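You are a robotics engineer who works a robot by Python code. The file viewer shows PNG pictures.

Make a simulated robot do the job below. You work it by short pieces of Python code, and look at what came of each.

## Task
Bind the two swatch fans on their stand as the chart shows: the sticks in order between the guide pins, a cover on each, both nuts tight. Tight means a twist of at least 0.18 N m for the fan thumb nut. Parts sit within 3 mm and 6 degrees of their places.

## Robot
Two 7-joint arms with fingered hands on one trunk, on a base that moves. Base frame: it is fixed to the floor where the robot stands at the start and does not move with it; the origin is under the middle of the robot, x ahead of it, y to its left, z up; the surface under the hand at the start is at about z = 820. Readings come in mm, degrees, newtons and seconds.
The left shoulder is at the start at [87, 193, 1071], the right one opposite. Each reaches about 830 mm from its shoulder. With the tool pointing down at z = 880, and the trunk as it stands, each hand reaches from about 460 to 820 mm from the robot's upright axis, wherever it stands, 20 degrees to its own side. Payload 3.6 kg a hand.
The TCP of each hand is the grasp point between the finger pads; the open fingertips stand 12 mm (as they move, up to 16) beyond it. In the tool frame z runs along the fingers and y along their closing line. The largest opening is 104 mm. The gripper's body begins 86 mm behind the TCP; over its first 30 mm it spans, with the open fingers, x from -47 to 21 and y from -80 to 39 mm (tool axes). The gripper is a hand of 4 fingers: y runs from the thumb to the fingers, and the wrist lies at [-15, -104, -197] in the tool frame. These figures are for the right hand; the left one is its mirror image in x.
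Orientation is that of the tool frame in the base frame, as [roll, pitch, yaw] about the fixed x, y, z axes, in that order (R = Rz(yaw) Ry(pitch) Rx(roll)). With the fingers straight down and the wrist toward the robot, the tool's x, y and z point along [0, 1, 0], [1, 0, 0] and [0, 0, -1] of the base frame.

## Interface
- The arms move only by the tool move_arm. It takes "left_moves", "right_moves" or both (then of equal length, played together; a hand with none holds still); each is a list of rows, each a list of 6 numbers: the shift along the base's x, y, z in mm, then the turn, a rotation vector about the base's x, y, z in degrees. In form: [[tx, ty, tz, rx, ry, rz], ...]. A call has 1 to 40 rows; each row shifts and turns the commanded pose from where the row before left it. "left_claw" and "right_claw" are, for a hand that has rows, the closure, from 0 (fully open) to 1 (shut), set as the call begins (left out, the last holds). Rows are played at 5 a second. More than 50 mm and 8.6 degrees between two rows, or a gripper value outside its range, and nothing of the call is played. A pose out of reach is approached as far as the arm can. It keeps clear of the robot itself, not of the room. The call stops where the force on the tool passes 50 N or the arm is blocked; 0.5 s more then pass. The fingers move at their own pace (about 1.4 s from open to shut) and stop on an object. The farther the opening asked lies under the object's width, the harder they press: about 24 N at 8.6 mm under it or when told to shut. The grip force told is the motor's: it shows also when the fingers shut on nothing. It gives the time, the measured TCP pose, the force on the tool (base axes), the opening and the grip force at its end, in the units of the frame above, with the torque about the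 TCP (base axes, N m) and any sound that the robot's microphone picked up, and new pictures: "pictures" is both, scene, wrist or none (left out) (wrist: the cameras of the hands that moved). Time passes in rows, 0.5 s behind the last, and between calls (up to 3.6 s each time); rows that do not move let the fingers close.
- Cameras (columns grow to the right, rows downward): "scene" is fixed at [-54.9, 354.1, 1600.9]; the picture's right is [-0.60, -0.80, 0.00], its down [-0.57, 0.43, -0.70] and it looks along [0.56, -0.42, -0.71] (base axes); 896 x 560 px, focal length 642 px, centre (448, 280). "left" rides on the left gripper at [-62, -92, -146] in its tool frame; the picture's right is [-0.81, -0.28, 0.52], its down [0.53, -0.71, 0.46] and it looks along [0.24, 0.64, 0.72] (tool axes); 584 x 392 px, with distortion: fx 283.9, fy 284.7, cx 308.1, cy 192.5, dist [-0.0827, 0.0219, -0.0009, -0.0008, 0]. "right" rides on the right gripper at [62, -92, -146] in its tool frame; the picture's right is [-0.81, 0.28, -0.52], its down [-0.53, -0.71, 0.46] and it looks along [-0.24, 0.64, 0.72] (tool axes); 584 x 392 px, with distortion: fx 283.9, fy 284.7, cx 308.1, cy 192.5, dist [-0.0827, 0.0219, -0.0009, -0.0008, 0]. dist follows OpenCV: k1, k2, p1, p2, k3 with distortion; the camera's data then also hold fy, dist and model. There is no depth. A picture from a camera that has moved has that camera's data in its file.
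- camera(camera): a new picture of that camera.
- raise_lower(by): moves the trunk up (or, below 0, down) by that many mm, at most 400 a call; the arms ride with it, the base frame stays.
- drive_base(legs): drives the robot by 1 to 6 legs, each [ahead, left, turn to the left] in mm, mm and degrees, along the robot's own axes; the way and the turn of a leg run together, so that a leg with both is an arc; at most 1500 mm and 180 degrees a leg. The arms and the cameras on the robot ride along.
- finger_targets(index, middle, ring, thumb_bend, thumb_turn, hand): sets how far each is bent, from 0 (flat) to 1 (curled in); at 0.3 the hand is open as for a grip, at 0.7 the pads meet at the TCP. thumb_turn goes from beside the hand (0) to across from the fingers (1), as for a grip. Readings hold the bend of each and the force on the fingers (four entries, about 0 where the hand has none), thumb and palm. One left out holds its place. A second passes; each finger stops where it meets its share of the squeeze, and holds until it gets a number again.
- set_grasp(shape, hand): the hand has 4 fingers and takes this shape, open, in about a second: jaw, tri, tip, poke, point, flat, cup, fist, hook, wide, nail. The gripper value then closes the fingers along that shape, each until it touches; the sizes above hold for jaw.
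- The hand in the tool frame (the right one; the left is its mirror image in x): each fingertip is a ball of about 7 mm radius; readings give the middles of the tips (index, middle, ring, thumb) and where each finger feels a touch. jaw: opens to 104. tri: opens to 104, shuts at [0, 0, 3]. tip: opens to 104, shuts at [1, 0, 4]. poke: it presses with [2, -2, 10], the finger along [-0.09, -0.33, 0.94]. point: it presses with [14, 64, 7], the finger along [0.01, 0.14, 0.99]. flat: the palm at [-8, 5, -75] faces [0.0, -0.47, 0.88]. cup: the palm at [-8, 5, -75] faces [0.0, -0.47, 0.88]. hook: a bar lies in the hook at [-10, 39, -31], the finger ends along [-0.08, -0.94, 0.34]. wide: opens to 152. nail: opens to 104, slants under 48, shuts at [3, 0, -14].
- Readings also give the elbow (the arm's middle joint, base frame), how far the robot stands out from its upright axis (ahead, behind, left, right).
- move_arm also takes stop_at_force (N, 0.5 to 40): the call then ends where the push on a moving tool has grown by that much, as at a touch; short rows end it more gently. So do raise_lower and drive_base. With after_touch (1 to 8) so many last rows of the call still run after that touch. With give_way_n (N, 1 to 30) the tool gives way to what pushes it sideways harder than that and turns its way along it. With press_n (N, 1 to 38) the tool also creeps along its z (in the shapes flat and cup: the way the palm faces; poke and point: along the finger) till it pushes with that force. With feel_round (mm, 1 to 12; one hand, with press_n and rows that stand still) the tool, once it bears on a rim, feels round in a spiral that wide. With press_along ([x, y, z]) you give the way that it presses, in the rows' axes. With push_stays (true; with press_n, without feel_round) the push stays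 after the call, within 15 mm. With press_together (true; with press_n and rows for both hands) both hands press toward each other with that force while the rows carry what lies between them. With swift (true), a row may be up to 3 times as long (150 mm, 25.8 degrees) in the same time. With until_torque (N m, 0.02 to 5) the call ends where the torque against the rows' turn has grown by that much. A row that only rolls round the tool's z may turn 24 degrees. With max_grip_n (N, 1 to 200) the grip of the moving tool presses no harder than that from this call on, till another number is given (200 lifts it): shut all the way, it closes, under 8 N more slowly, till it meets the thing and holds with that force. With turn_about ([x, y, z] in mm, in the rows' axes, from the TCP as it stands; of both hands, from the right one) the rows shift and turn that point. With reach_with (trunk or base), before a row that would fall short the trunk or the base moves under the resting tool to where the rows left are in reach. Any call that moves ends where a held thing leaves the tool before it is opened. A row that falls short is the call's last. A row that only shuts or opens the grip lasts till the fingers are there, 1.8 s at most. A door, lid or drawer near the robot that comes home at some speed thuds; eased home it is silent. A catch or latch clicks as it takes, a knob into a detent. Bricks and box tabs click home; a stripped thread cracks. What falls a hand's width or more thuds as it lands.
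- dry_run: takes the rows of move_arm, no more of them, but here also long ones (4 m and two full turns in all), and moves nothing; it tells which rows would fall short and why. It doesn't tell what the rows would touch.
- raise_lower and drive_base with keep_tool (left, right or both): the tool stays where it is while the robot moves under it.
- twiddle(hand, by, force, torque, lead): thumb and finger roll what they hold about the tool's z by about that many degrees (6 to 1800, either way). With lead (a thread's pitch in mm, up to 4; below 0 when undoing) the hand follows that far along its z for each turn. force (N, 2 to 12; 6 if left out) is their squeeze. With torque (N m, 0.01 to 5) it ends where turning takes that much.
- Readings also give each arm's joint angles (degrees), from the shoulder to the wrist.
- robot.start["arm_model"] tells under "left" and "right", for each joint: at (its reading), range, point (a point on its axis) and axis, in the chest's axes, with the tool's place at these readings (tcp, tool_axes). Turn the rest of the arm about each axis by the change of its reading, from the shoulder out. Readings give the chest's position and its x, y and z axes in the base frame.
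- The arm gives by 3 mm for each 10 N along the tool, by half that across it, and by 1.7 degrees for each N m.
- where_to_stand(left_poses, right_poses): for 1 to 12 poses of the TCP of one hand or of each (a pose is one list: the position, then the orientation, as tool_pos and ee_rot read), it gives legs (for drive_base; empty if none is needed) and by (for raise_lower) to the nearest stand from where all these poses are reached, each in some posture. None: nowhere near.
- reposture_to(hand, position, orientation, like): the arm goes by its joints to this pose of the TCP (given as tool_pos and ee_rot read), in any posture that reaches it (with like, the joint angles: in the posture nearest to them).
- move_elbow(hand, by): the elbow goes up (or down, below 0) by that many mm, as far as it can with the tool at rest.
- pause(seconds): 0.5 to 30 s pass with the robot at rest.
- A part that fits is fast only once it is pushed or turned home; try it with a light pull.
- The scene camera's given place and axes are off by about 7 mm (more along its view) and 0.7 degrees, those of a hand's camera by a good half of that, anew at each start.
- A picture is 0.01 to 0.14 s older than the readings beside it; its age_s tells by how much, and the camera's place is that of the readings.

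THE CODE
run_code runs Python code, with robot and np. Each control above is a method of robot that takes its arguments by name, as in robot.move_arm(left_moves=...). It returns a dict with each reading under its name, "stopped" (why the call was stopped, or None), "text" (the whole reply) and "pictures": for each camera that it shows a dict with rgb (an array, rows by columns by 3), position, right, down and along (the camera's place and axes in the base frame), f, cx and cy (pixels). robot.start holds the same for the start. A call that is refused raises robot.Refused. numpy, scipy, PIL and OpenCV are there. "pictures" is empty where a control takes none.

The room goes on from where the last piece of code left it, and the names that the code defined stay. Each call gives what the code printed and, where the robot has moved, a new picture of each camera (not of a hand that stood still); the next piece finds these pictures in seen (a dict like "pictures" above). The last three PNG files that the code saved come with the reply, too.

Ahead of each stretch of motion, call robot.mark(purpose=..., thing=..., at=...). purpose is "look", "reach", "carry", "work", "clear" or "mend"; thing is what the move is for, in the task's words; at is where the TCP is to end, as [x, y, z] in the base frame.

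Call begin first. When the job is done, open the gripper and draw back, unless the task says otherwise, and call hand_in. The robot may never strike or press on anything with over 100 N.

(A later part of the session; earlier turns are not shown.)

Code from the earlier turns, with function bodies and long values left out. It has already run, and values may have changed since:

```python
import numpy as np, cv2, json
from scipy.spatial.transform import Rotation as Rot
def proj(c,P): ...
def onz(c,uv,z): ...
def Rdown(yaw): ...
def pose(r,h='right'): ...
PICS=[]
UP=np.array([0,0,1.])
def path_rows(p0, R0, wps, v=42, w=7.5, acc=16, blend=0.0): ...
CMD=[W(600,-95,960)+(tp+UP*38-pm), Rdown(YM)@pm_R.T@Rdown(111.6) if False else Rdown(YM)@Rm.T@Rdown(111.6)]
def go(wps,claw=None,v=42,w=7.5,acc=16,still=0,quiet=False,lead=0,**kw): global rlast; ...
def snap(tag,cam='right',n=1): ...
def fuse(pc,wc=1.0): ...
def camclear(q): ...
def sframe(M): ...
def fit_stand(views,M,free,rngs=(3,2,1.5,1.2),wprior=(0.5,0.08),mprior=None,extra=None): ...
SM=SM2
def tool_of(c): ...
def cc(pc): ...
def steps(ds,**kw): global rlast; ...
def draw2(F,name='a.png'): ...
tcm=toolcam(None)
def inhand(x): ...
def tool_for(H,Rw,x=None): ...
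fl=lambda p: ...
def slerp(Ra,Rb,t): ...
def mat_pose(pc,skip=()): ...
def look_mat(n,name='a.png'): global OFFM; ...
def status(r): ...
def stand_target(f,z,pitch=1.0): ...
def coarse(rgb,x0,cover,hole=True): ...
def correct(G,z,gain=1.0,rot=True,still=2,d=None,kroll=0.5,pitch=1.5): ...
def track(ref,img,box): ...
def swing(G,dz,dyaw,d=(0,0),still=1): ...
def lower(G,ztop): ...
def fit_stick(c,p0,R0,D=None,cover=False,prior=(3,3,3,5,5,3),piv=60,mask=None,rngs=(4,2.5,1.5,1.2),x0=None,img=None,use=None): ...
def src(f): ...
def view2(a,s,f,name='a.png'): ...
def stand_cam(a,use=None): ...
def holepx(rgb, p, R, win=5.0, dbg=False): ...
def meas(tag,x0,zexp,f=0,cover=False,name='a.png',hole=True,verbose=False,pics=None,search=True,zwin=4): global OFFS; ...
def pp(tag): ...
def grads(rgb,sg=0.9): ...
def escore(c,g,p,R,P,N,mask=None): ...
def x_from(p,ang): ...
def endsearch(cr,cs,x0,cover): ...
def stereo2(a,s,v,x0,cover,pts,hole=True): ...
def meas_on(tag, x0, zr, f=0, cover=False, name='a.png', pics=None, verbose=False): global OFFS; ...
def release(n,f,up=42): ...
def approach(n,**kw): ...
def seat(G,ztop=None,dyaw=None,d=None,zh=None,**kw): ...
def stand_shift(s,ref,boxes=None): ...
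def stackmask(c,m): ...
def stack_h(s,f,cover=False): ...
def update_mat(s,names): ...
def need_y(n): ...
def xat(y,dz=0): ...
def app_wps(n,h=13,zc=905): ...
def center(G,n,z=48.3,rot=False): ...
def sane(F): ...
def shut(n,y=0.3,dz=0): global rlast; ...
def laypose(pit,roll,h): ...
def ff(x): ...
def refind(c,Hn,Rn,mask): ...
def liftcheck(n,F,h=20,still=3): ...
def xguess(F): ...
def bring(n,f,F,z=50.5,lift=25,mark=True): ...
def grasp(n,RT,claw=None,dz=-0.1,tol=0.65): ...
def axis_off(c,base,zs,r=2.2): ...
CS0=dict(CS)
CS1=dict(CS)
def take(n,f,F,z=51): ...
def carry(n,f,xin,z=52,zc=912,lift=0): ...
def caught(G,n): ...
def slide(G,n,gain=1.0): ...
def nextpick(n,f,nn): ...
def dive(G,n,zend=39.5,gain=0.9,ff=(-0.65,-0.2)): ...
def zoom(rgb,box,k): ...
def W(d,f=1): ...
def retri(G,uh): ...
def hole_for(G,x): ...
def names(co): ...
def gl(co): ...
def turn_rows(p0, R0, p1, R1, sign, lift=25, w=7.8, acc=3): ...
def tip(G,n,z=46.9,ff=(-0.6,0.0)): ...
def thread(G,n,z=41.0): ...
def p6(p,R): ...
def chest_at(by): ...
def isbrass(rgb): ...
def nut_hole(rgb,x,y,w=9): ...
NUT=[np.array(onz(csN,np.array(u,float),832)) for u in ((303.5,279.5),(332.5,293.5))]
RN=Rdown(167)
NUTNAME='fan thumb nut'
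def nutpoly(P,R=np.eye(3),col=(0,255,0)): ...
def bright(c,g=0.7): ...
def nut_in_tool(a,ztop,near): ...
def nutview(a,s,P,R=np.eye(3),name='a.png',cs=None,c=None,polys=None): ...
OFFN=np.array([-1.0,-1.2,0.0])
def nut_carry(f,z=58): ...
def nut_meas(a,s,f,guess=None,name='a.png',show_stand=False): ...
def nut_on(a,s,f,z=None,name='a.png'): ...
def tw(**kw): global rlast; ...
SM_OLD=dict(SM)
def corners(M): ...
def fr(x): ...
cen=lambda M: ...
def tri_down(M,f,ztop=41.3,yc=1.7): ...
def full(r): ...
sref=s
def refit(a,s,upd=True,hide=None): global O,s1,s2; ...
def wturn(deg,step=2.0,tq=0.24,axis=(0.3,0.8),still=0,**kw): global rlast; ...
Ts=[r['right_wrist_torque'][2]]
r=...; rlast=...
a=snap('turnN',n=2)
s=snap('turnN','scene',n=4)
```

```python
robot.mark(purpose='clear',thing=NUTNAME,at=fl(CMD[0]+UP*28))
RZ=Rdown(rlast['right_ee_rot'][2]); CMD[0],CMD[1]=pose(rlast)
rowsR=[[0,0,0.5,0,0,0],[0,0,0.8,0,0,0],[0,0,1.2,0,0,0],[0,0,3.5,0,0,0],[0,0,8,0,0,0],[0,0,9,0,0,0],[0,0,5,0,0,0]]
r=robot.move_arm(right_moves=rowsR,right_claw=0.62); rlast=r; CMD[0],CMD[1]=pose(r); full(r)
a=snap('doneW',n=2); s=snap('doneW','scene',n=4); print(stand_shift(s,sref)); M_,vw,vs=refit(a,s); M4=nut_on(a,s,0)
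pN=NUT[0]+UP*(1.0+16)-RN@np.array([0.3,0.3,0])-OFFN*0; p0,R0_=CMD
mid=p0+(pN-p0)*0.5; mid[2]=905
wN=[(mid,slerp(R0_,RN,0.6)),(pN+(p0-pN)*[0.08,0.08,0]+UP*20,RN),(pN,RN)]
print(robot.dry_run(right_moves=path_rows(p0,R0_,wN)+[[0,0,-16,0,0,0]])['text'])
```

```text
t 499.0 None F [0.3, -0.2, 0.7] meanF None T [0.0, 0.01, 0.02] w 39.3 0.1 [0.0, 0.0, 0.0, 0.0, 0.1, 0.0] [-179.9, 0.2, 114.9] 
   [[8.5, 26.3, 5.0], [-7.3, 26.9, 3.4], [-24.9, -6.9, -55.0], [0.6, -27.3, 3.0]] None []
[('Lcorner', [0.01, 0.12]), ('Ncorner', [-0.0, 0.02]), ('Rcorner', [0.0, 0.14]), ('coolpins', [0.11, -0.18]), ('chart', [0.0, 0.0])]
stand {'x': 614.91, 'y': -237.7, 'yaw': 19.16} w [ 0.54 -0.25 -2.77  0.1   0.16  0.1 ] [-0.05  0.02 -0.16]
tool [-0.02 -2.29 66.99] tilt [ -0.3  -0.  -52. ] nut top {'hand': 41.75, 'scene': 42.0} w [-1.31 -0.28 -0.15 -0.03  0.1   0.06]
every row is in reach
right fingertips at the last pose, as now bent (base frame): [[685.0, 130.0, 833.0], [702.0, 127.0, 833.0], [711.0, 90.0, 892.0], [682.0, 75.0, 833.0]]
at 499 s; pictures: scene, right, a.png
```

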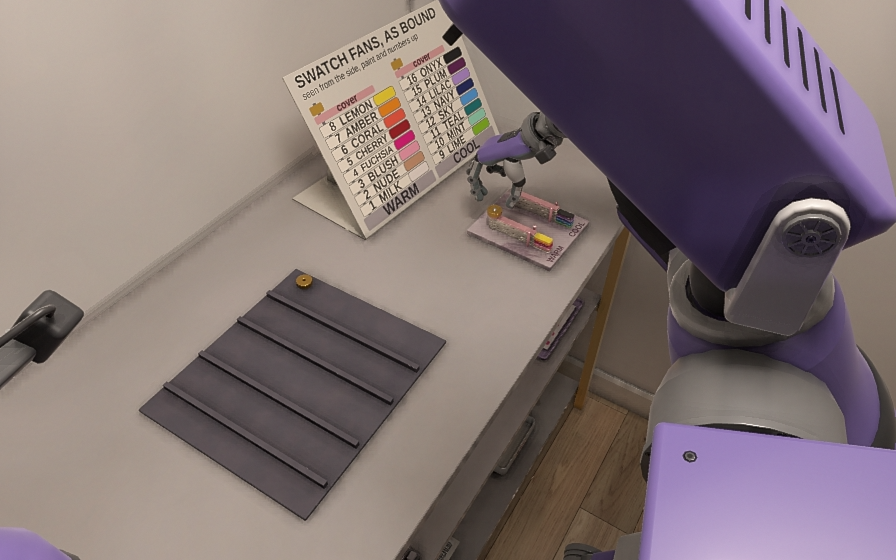

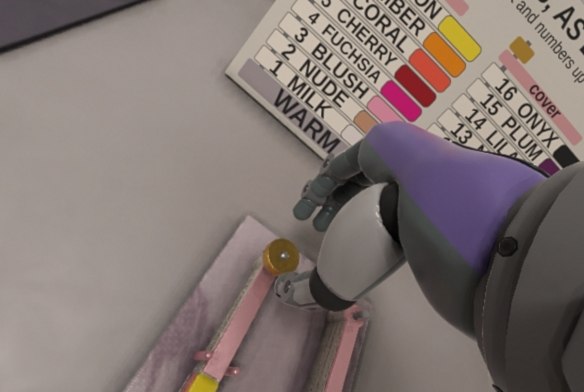

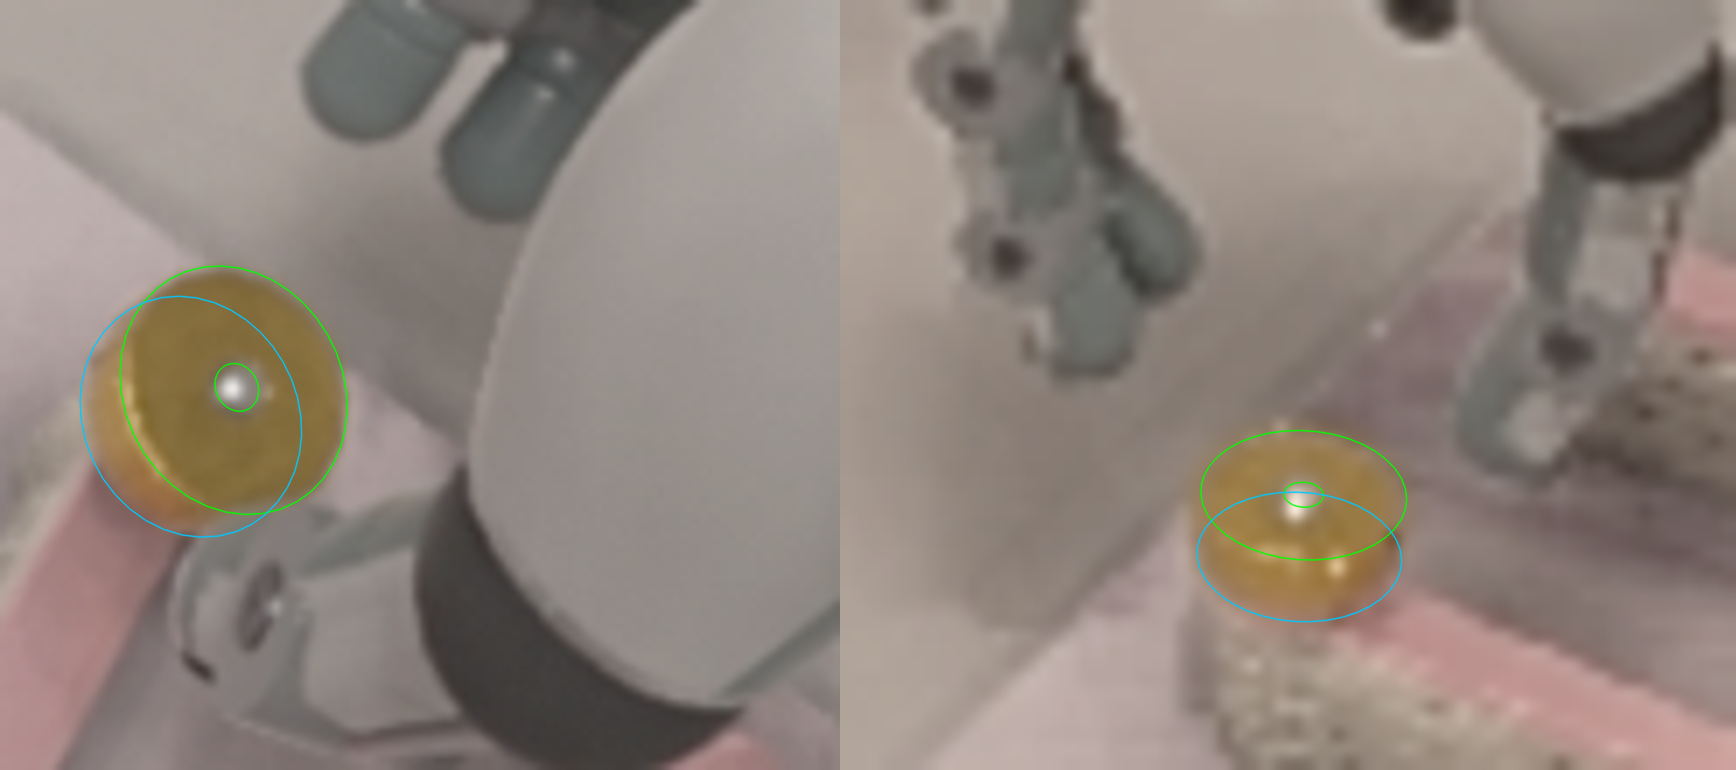

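```python
def scene_fit(s,M0,cam):
    cs=dict(cam); cs['rgb']=s['c']['rgb']; ms=np.zeros(cs['rgb'].shape[:2],np.uint8); u=proj(cs,s['cmd'][0]).astype(int); ms[:u[1]+12,u[0]-30:u[0]+30]=1
    vs=dict(c=cs,mask=ms,zlow=(4,4),use=lambda t:t in ('far','left','near','right'),wp=(0.002,0.0002))
    M_,rep,sd=fit_stand([vs],M0,['x','y','yaw']); return np.array([M_[k] for k in ('x','y','yaw')]),rep
sc=[p_ for p_ in PICS if p_['cam']=='scene' and 'cmd' in p_]
old=[p_ for p_ in sc if p_['tag'] in ('hovN1','onN1')]; new=[p_ for p_ in sc if p_['tag'] in ('gripN','atN','turnN','doneW')]
Xo=np.array([scene_fit(p_,SM_OLD,CS0)[0] for p_ in old]); Xn=np.array([scene_fit(p_,SM,CS0)[0] for p_ in new])
print(np.round(Xo,2),np.round(Xn,2),sep='\n'); x0=np.array([SM_OLD[k] for k in ('x','y','yaw')]); xn=x0+np.median(Xn,0)-np.median(Xo,0); print(np.round(xn,2))
SM.update(dict(x=xn[0],y=xn[1],yaw=xn[2])); O,s1,s2=sframe(SM)
def hl(s,cam,M,f):
    O_,a_,b_=sframe(M); u=proj(cam,O_-f*M['sp']*b_+UP*36); x_,y_=int(round(u[0])),int(round(u[1])); P=s['c']['rgb'][y_-2:y_+3,x_-3:x_+4].astype(float).min(-1); w_=np.clip(P-170,0,None)
    return np.round((w_.sum(0)*np.arange(x_-3,x_+4)).sum()/w_.sum()-u[0],2)
so_=[p_ for p_ in sc if p_['tag']=='rel'][-1]
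print('post glint offset old',hl(so_,CS1,SM_OLD,1),'new',[hl(p_,CS1,SM,1) for p_ in new[:3]])
```

```text
[[ 599.38 -241.     21.04]
 [ 599.37 -240.99   21.03]
 [ 599.37 -240.97   21.09]
 [ 599.39 -240.99   21.08]]
[[ 615.07 -237.92   19.44]
 [ 615.12 -237.97   19.39]
 [ 615.23 -238.12   19.35]
 [ 615.2  -238.16   19.4 ]
 [ 615.14 -238.15   19.43]
 [ 615.17 -238.15   19.42]
 [ 615.2  -238.1    19.4 ]
 [ 615.32 -238.07   19.38]]
[ 616.01 -237.94   19.33]
post glint offset old 0.1 new [np.float64(-0.23), np.float64(-0.21), np.float64(-0.23)]
at 499 s; pictures: none, as the robot has not moved
```

```python
robot.mark(purpose='reach',thing=NUTNAME,at=fl(NUT[0]+UP*1))
r=robot.set_grasp(shape='tip',hand='right'); rlast=r
r=go(wN,claw=0.635,quiet=True,still=1); status(r); print(r['right_fingertips'],r['right_ee_rot'],np.round(camclear(np.array(r['right_joint angles']))))
a=snap('preN0',n=3); s=snap('preN0','scene',n=3)
P,xt,pT,RT_,uh=nut_in_tool(a,NUT[0][2],NUT[0]); print(np.round(P-NUT[0],2),np.round(xt,2),np.round(Rot.from_matrix(RT_@RN.T).as_rotvec(degrees=True),2)); nutview(a,s,NUT[0])
```

```text
t 503.1 None q [-66.9, 137.7, 57.0, 60.2, 140.9, -30.5, -52.1] F [0.1, -0.4, -0.5] w 39.2 [0.1, 0.0, 0.1, 0.0, 0.0, 0.0] err [ 0.9  0.6 -1.5]
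[[1.3, 26.6, 4.2], [-9.4, -4.0, -47.3], [-24.9, -6.9, -55.0], [-0.8, -27.1, 3.1]] [179.6, 0.0, 166.8] [-5. 93.]
[0.23 1.33 0.  ] [ 1.19  1.52 15.72] [ 0.37 -0.02 -0.22]
at 503 s; pictures: scene, right, a.png
```

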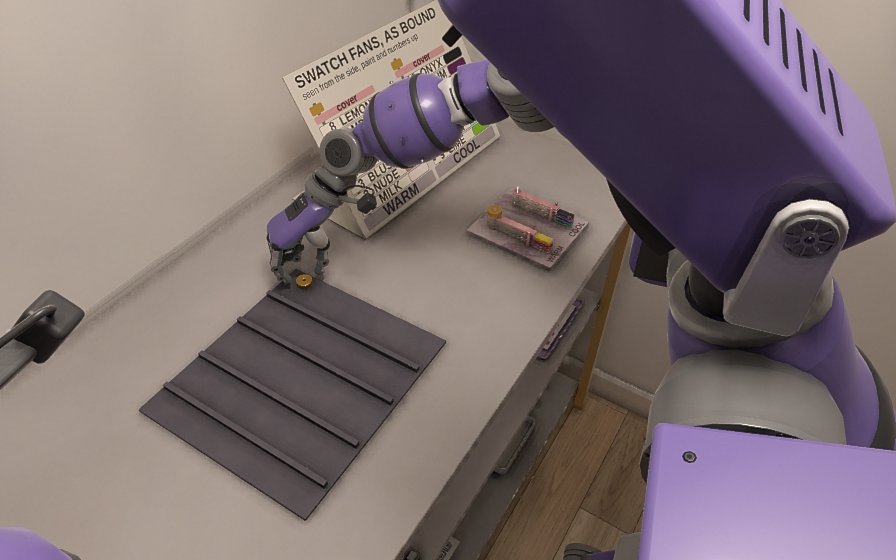

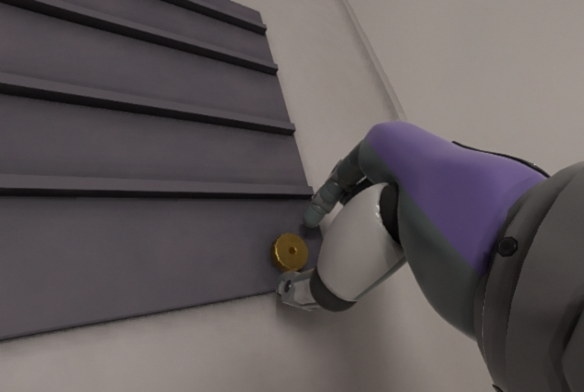

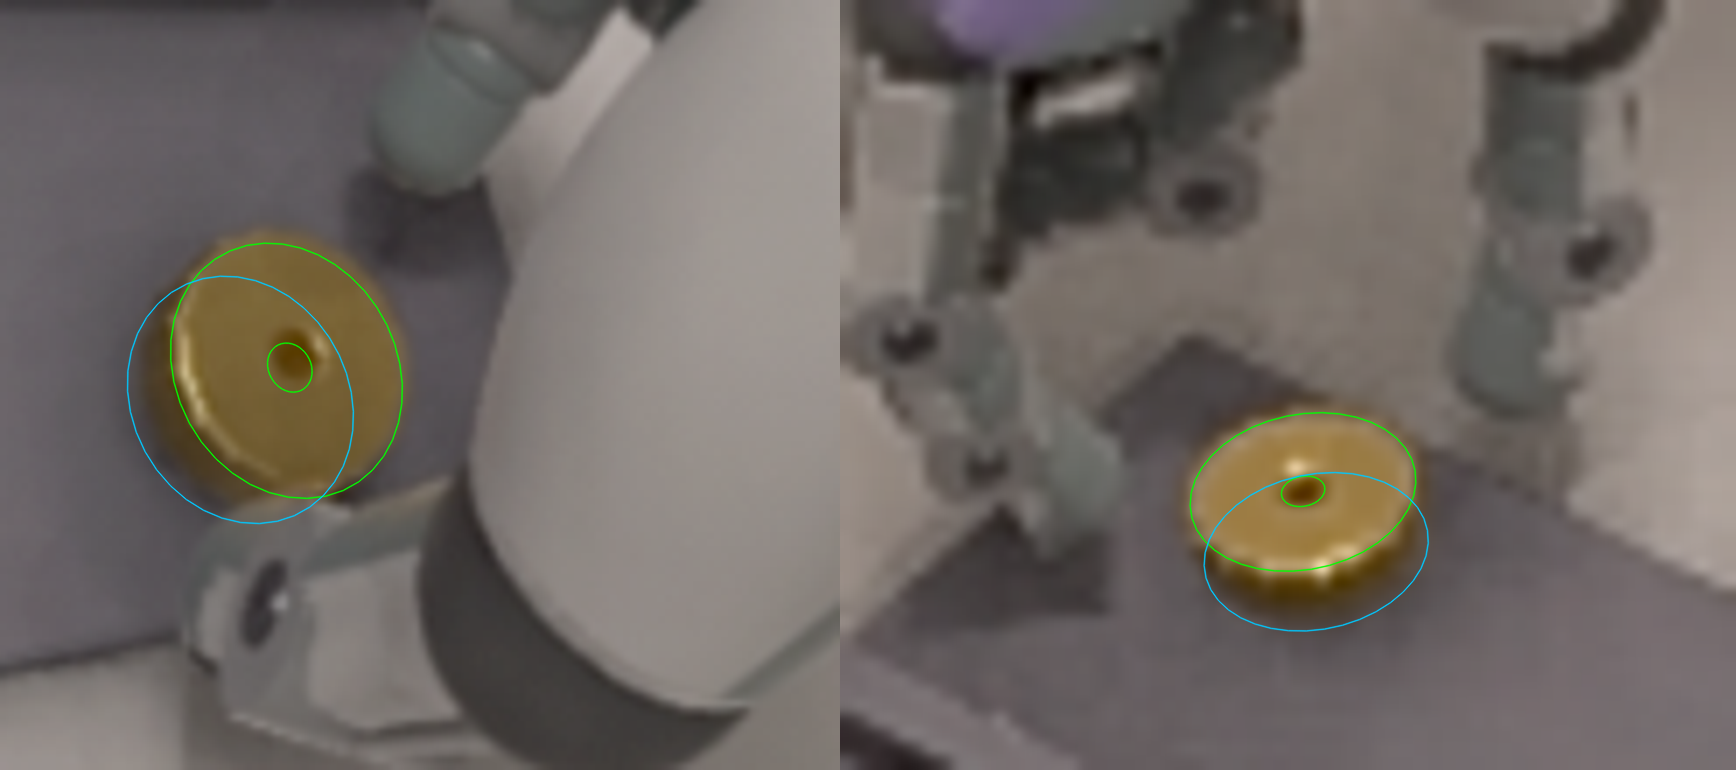

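```python
sC=snap('standfree','scene',n=6); xs_,rep=scene_fit(sC,SM,CS0); print('stand',np.round(x0+xs_-np.median(Xo,0),2),hl(sC,CS1,SM,1))
dN=RT_@(xt-np.array([0.3,0.6,0.6])); print(np.round(dN,2))
r=go([(CMD[0]+dN*[0.9,0.9,0.4],RN),(CMD[0]+dN,RN)],v=6,acc=4,still=1,quiet=True); status(r); print(r['right_fingertips'],r.get('right_touch'))
a=snap('atN0',n=3); s=snap('atN0','scene',n=3); P,xt,pT,RT_,uh=nut_in_tool(a,NUT[0][2],NUT[0]); print(np.round(P-NUT[0],2),np.round(xt,2),uh); nutview(a,s,NUT[0])
```

```text
stand [ 616.39 -238.     19.2 ] -0.23
[ -0.65   1.2  -15.12]
t 504.3 None q [-67.3, 139.7, 52.7, 58.4, 148.9, -28.6, -57.7] F [-0.7, 0.6, 0.4] w 39.2 [0.2, 0.0, 0.0, 0.0, 0.0, 0.0] err [ 0.7  0.6 -0.3]
[[1.3, 26.6, 4.2], [-9.4, -4.0, -47.3], [-24.9, -6.9, -55.0], [-0.8, -27.1, 3.1]] None
[-0.96  0.9   0.  ] [0.59 0.9  1.45] [302.20930233 245.02114165]
at 504 s; pictures: scene, right, a.png
```

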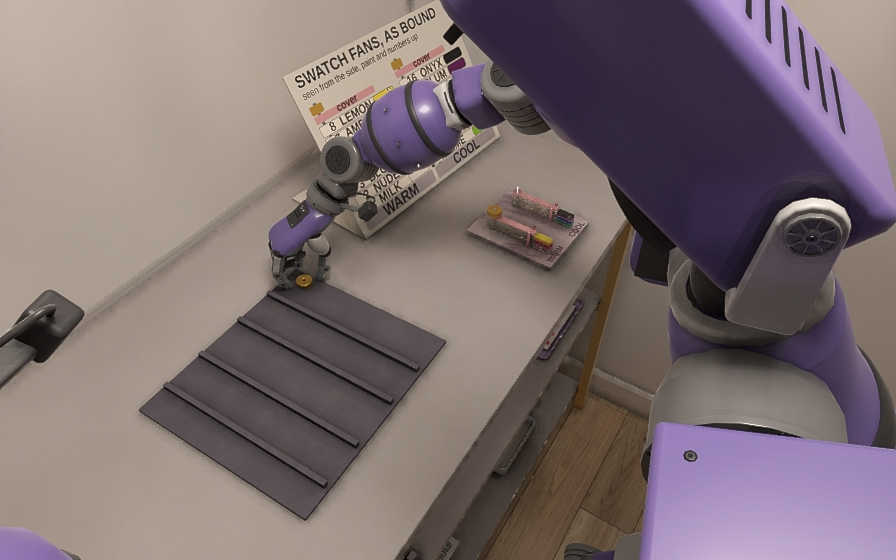

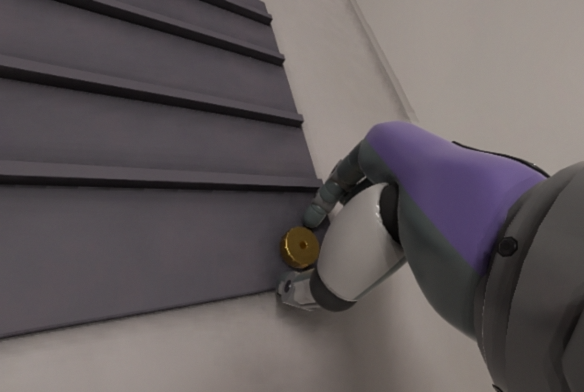

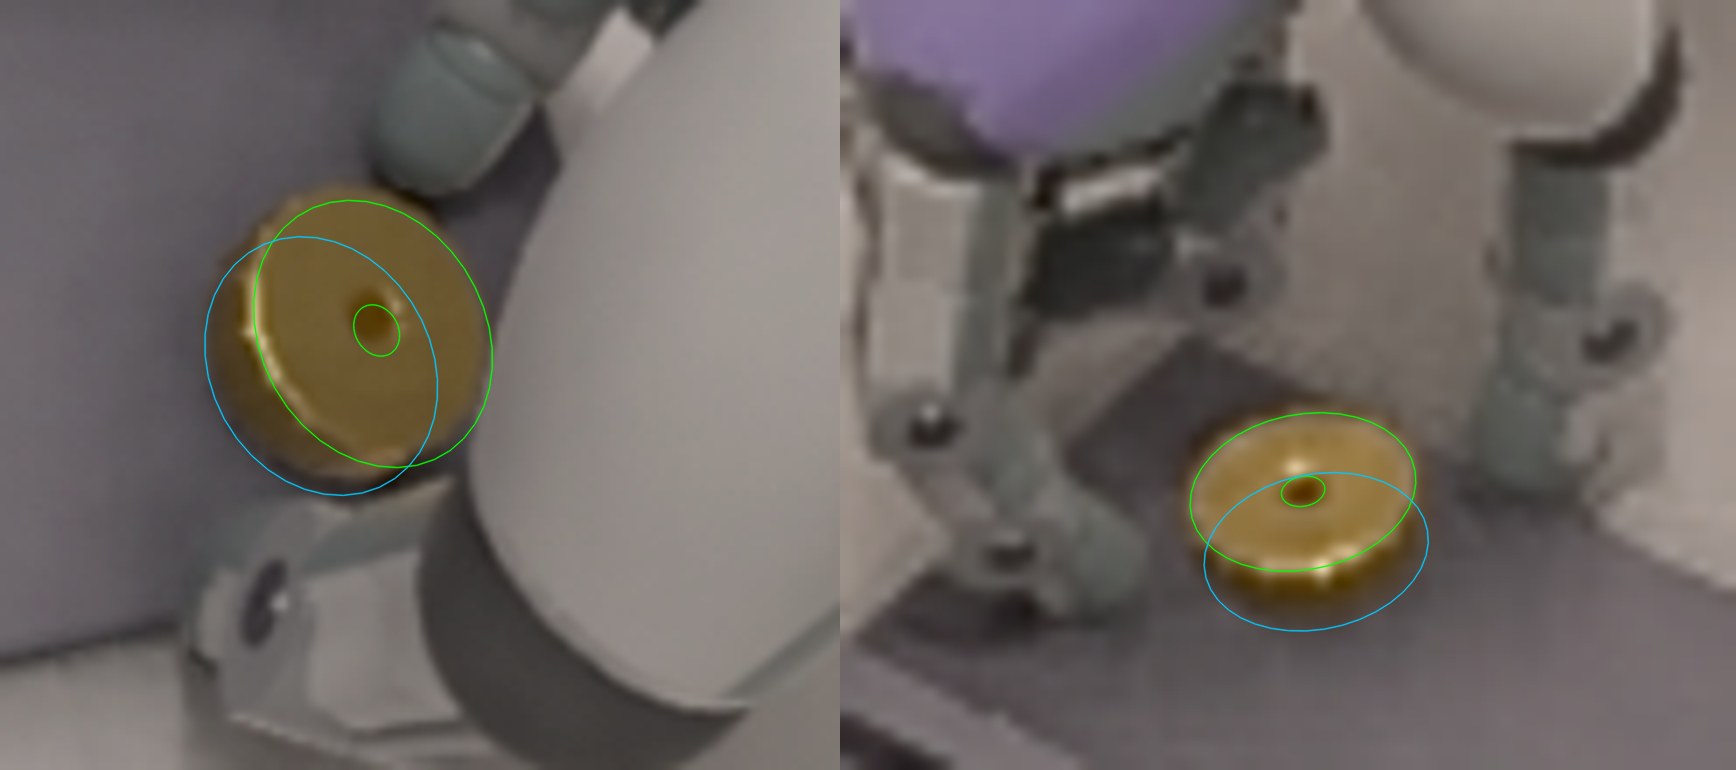

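```python
SM.update(dict(x=616.2,y=-237.97,yaw=19.25)); O,s1,s2=sframe(SM)
r=robot.move_arm(right_moves=[[0.]*6]*5,right_claw=1.0,max_grip_n=10); rlast=r; full(r)
a=snap('gripN0',n=3); P,xt,pT,RT_,uhG=nut_in_tool(a,NUT[0][2],NUT[0]); print(np.round(xt,2),uhG); RNUT=RT_.T
ff_=r['right_finger forces']
if min(ff_[0],ff_[4])>4 and abs(xt[0])<2.5:
    robot.mark(purpose='carry',thing=NUTNAME,at=fl(W([0,0,45],1)))
    r=go([(CMD[0]+UP*20,RN)],v=8,acc=4,still=1,quiet=True); full(r)
    a=snap('liftN0',n=3); s=snap('liftN0','scene',n=3); fuse(a,0); c=cc(a); pT,RT_=tool_of(c); print(nut_hole(c['rgb'],uhG[0],uhG[1],8),uhG,np.round(pT-CMD[0],2))
    XNUT=np.array([xt[0],xt[1],xt[2]]); nutview(a,s,pT+RT_@XNUT,RT_@RNUT)
```

```text
t 506.0 None F [0.2, -0.1, 1.6] meanF [-0.07, 0.37, 1.01] T [0.02, 0.01, -0.01] w 20.3 10.5 [10.0, 0.1, 0.0, 0.0, 9.3, 0.1] [179.6, 0.1, 166.7] 
   [[1.0, 17.0, 4.2], [-9.3, -3.4, -51.2], [-24.9, -6.8, -60.5], [0.5, -17.7, 3.8]] [[-0.1, 12.6, 4.2], None, None, [2.2, -13.4, 2.6]] []
no hole
[-0.65  0.04  1.63] [303.2139554  247.11565468]
t 507.4 None F [-0.6, -0.2, 0.2] meanF None T [-0.02, 0.0, -0.03] w 20.2 10.5 [8.9, 0.0, 0.0, 0.0, 8.9, 0.0] [179.6, 0.1, 166.8] 
   [[1.0, 17.0, 4.2], [-8.8, -3.0, -58.8], [-25.0, -4.2, -66.1], [1.6, -16.5, 2.8]] [[0.1, 12.7, 3.9], None, None, [2.2, -12.0, 3.0]] []
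[301.68812589 244.81974249] [303.2139554  247.11565468] [ 0.73 -1.08 -2.39]
at 507 s; pictures: scene, right, a.png
```

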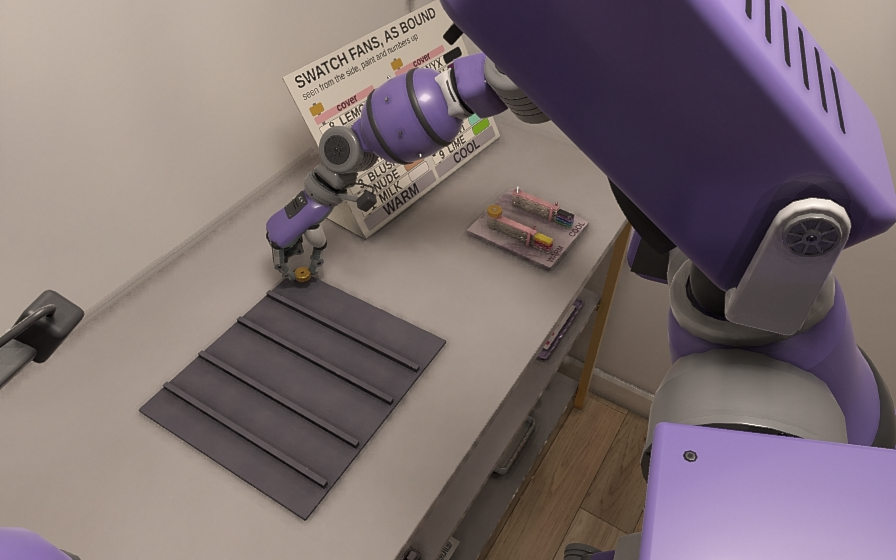

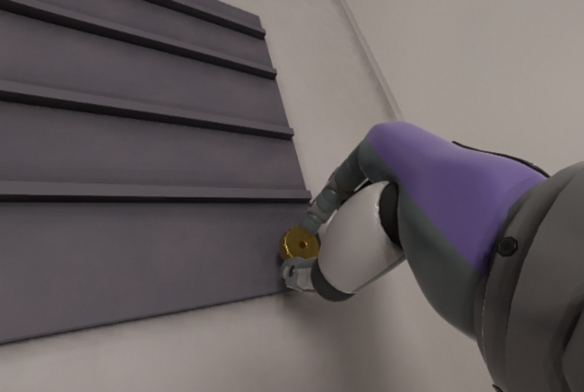

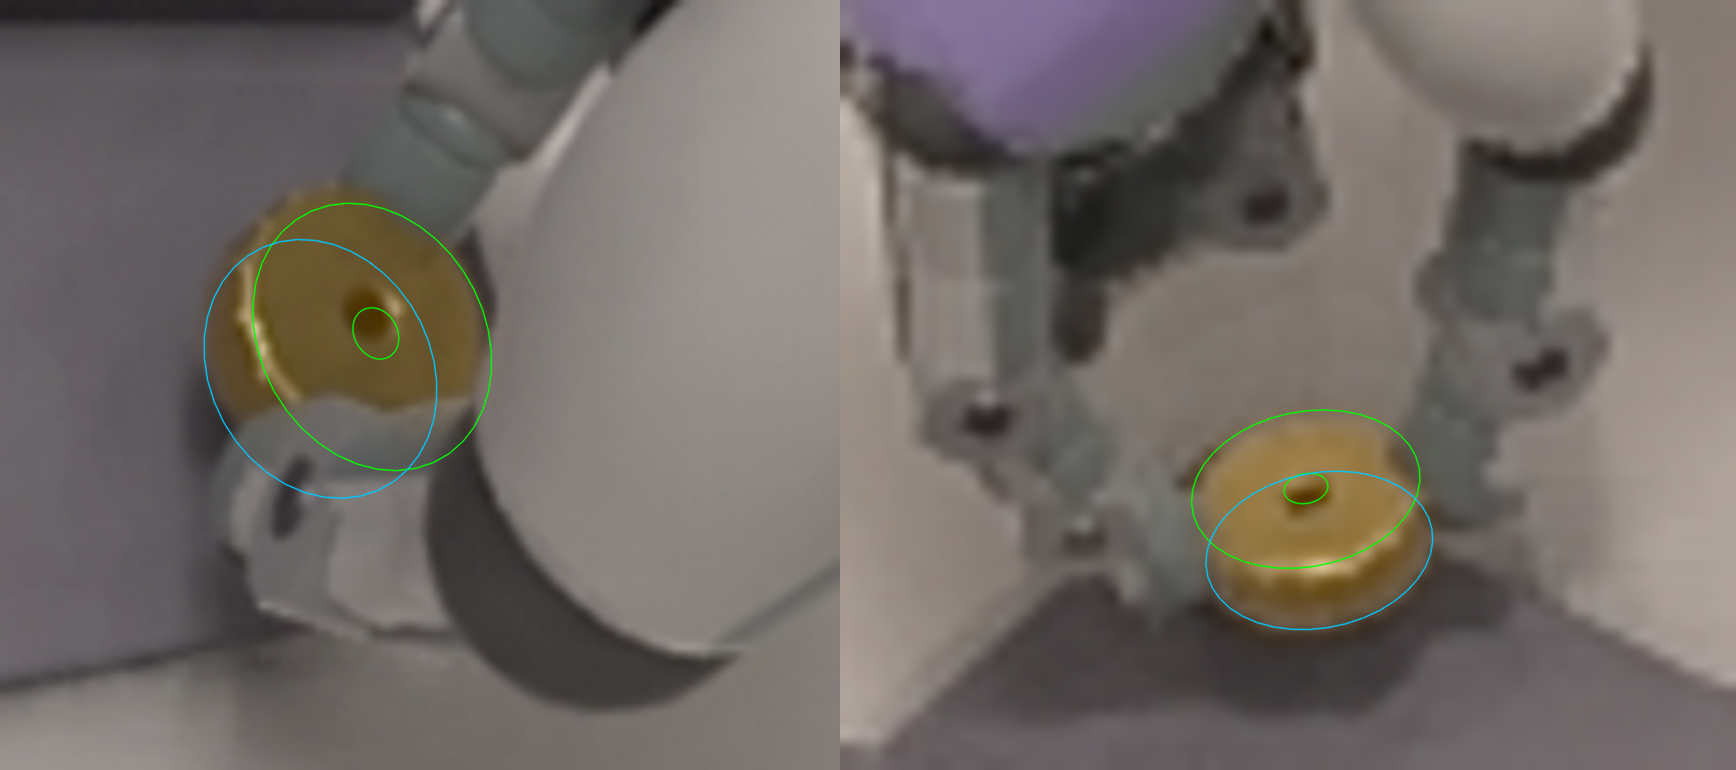

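```python
uhG=np.array([301.7,244.8]); XNUT=np.array(onz(tcm,uhG,1.0)); print(np.round(XNUT,2))
OFFN=np.array([0.3,0.0,-1.0]); r=nut_carry(1)
if r is not None:
    print(np.round(camclear(np.array(r['right_joint angles']))),r['right_elbow'])
    a=snap('hovN0',n=3); s=snap('hovN0','scene',n=4); M1=nut_meas(a,s,1,show_stand=True)
```

```text
[1.16 0.57 1.  ]
t 510.7 None q [-36.6, 84.2, 39.9, 66.2, 136.7, -62.0, -87.8] F [-0.7, 0.2, 0.3] w 20.2 [8.8, 0.0, 0.0, 0.1, 8.8, 0.0] err [-0.   0.2 -2.4]
[[1.0, 17.0, 4.2], [-8.8, -3.0, -58.8], [-25.0, -4.2, -66.1], [1.6, -16.5, 2.8]] [[0.3, 13.0, 4.0], None, None, [0.7, -11.9, 3.9]] [179.6, 0.1, 166.8]
[45. 81.] [364.8, -420.3, 1182.3]
w [-0.54  0.72 -1.79 -0.13 -0.14  0.3 ] tool [ 0.1  -0.83 55.66] tilt [ 0.23 -0.19  0.1 ] uh [302.08722959 244.36985345] us [517.75262832 179.79591837] [518.2 180.2]
 by hand cam [-0.35  0.49 54.88]
 tri [ 0.04  0.49 55.07] [[ 0.65 -0.11]
 [ 0.16  0.18]] in tool [0.76 1.08 0.6 ]
[{'cap00': (11, -0.28), 'cap01': (7, -0.33), 'cap10': (8, 1.26), 'cap11': (10, 0.88), 'far': (15, 0.85), 'left': (55, -0.17), 'near': (53, 0.03), 'pin00': (4, 0.08), 'pin01': (20, -0.17), 'pin10': (3, 0.36), 'pin11': (20, -0.17)}]
at 511 s; pictures: scene, right, a.png, b.png
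```

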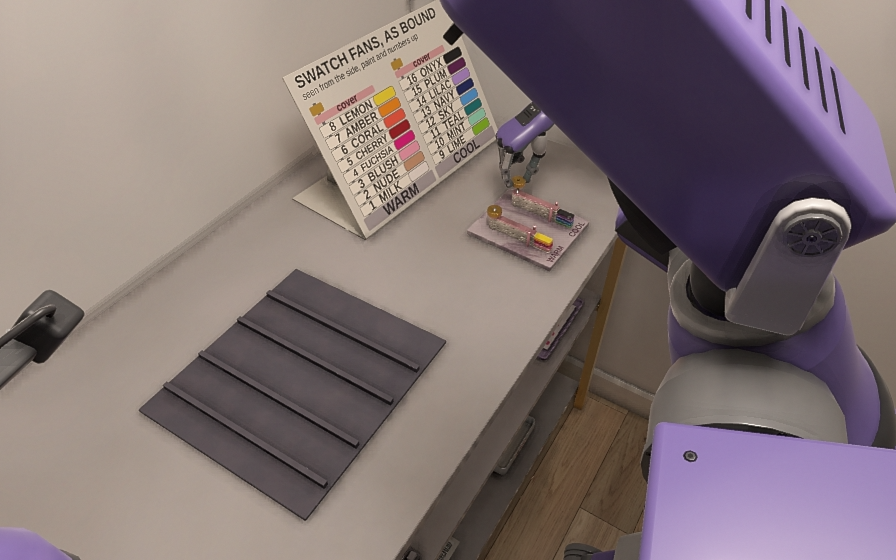

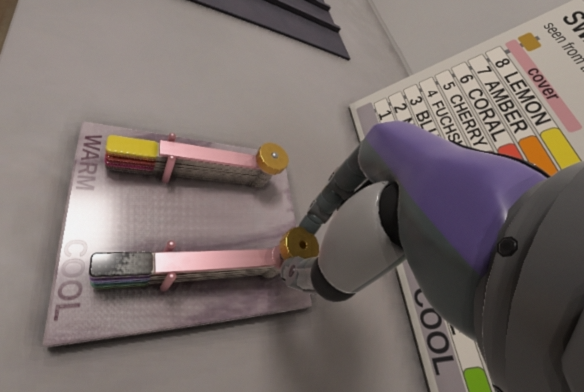

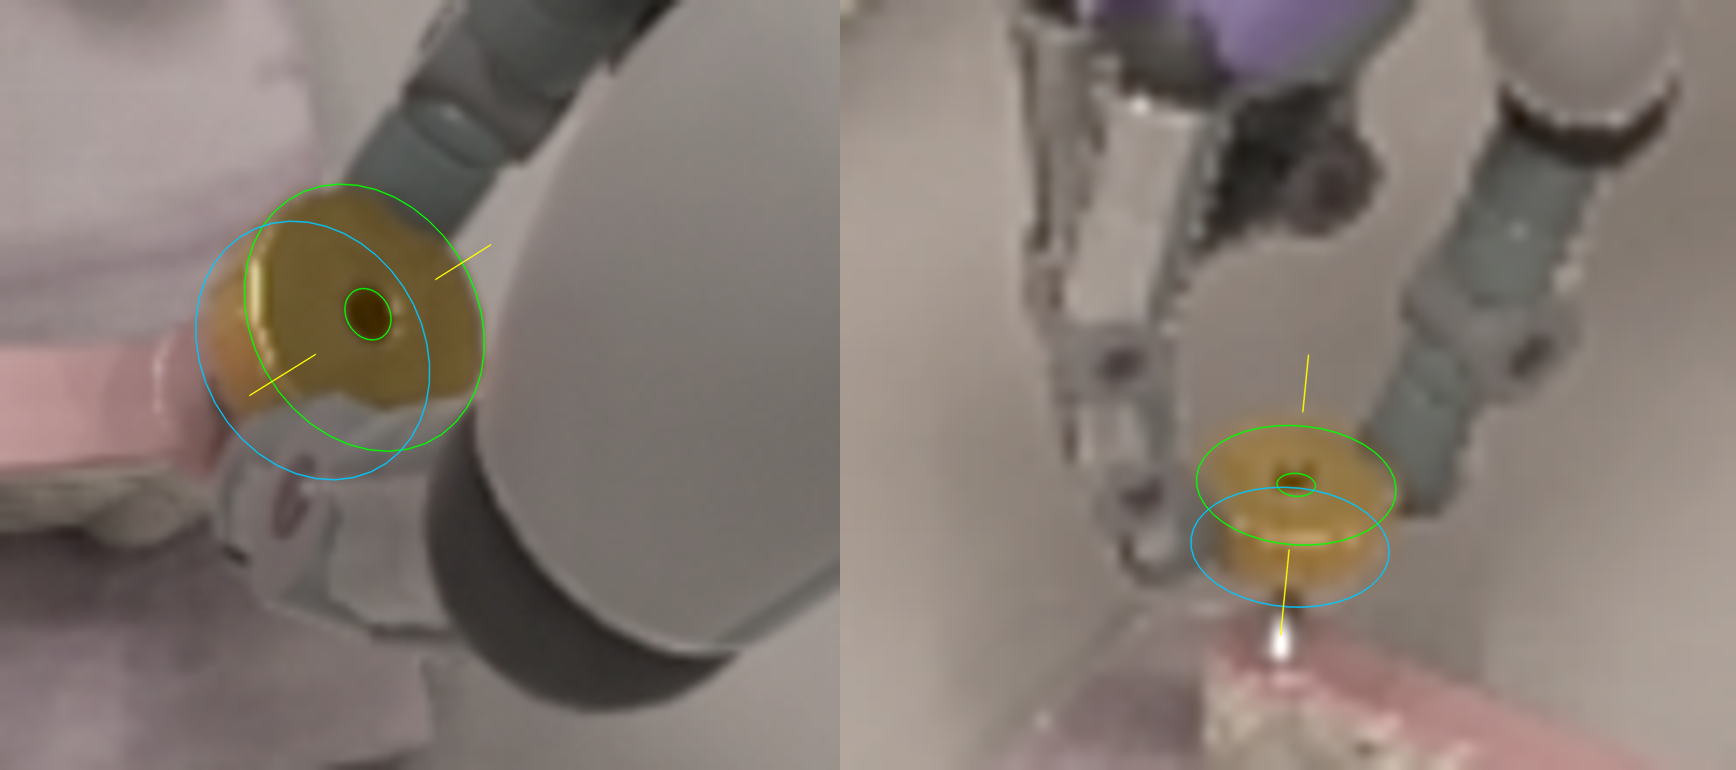

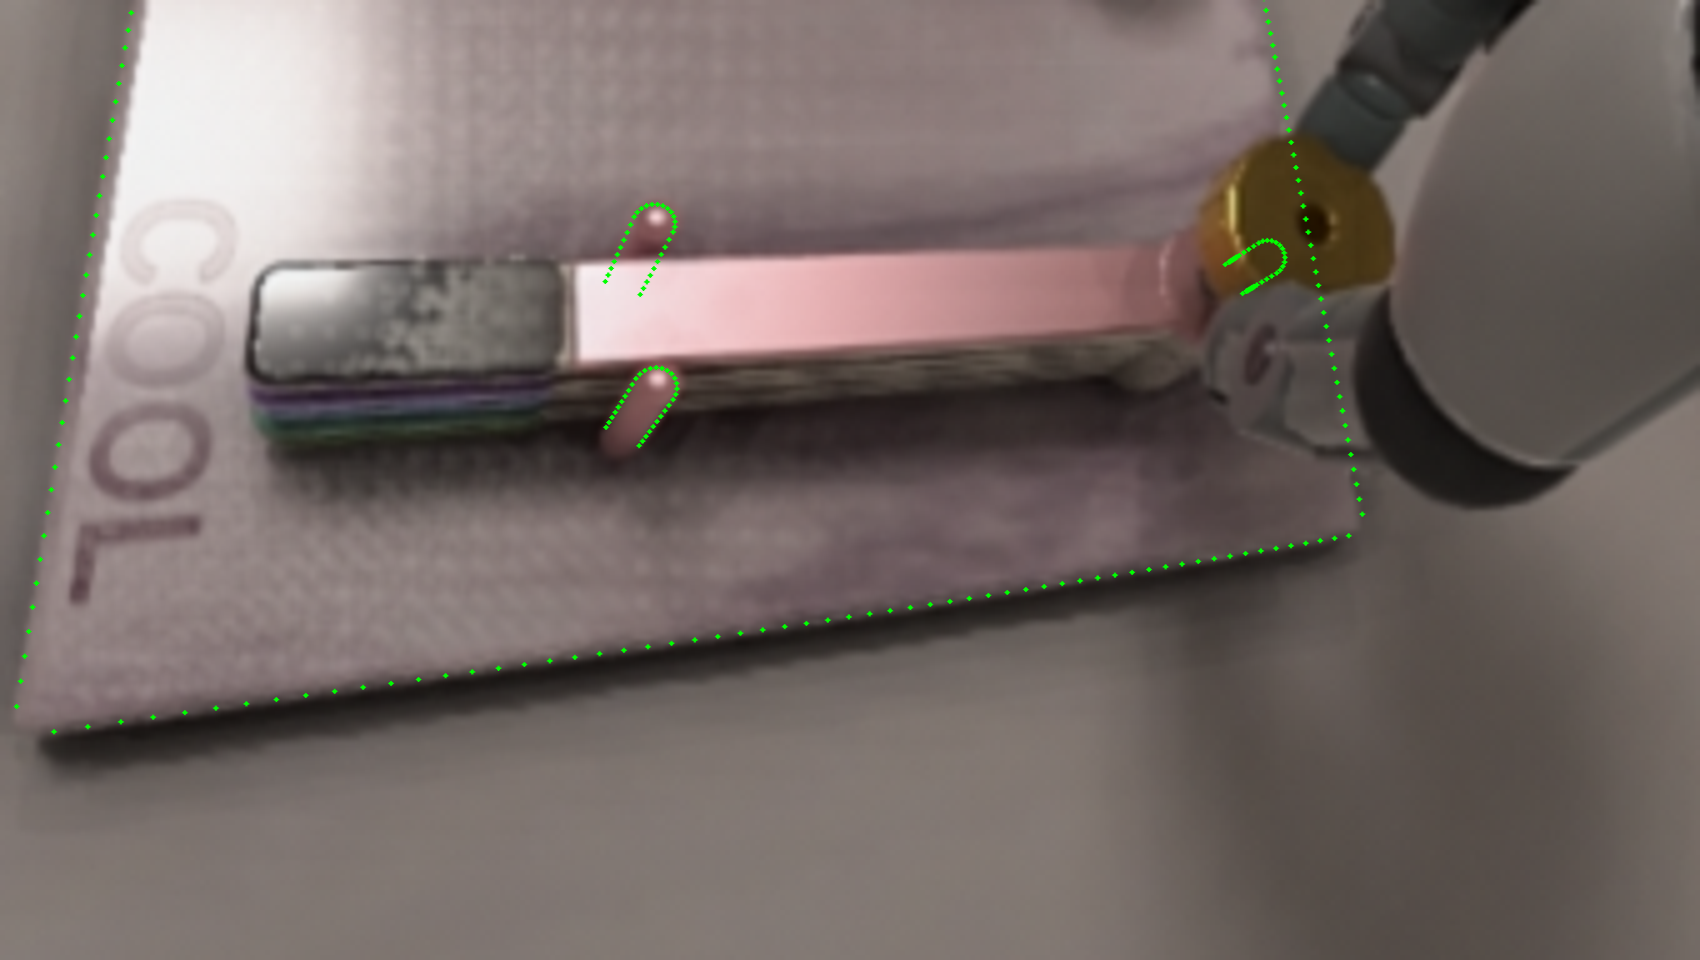

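```python
r=steps([[-0.15,-0.35,-0.7],[0,-0.1,-1.0]]+[[0,0,-1.2]]*7+[[0,0,-0.7]]*4,stop_at_force=3.5)
if r['stopped']: CMD[0]=pose(r)[0]
full(r)
a=snap('onN0',n=3); s=snap('onN0','scene',n=4); M1=nut_on(a,s,1)
```

```text
t 513.5 None F [0.2, -0.3, 0.0] err [ 1.2  0.3 -2.6] w 20.1 [8.9, 0.1, 0.0, 0.0, 8.8, 0.0]
t 513.5 None F [0.2, -0.3, 0.0] meanF None T [0.0, 0.01, 0.01] w 20.1 9.8 [8.9, 0.1, 0.0, 0.0, 8.8, 0.0] [179.5, 0.0, 166.8] 
   [[1.0, 17.0, 4.2], [-8.8, -3.0, -58.8], [-25.0, -4.2, -66.1], [1.6, -16.5, 2.8]] [[0.2, 12.9, 3.8], None, None, [1.6, -11.8, 3.9]] []
tool [-0.08 -0.64 44.45] tilt [ 0.2 -0.2  0.2] nut top {'hand': 43.5, 'scene': 43.5} w [-0.36  0.99 -0.67 -0.18 -0.17  0.36]
at 514 s; pictures: scene, right, a.png
```

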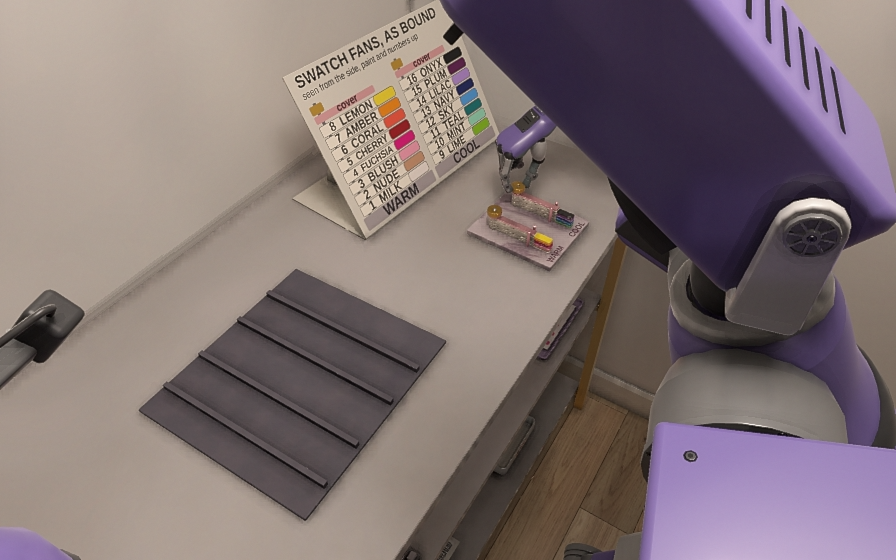

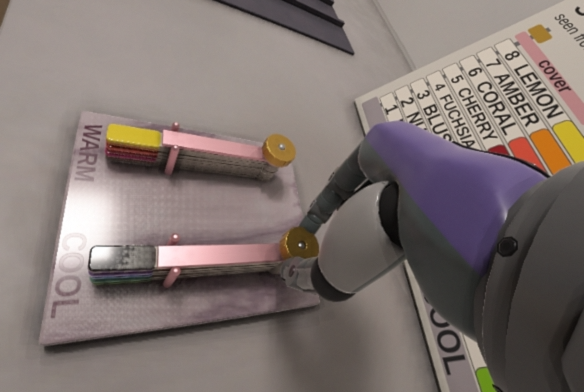

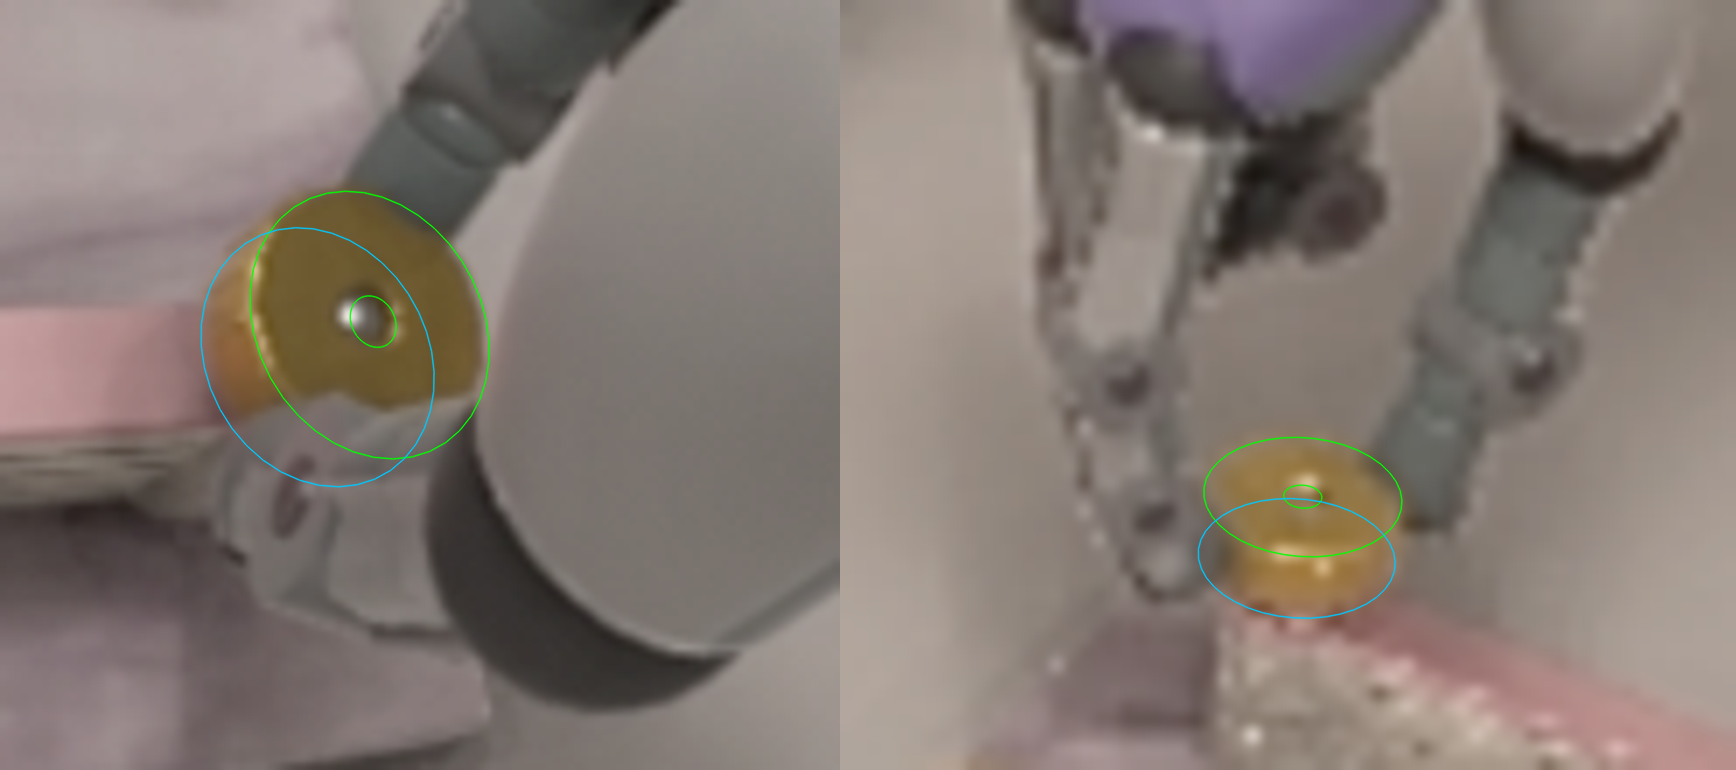

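```python
r=steps([[0,0,-0.6]]*6,stop_at_force=3.0)
if r['stopped']: CMD[0]=pose(r)[0]
full(r)
a=snap('onN0',n=3); s=snap('onN0','scene',n=4); M1=nut_on(a,s,1); sref=s
```

```text
t 515.1 stopped in row 6 (right hand): the force on the tool changed by as much as was asked; the commanded pose now lies on the row's line, as far along as the tool got F [-1.1, -0.3, 1.4] err [1.4 0.3 0.6] w 19.9 [9.1, 0.0, 0.0, 0.0, 9.4, 0.0]
t 515.1 stopped in row 6 (right hand): the force on the tool changed by as much as was asked; the commanded pose now lies on the row's line, as far along as the tool got F [-1.1, -0.3, 1.4] meanF None T [-0.01, 0.0, 0.01] w 19.9 10.2 [9.1, 0.0, 0.0, 0.0, 9.4, 0.0] [179.8, 0.0, 166.8] 
   [[1.0, 17.0, 4.2], [-8.8, -3.0, -58.8], [-25.0, -4.2, -66.1], [1.6, -16.5, 2.8]] [[-0.5, 12.9, 3.9], None, None, [1.8, -11.6, 2.4]] []
tool [ 0.12 -0.6  43.76] tilt [ 0.1 -0.2  0.2] nut top {'hand': 43.5, 'scene': 43.5} w [-0.45  1.02 -1.04 -0.16 -0.21  0.39]
at 515 s; pictures: scene, a.png
```

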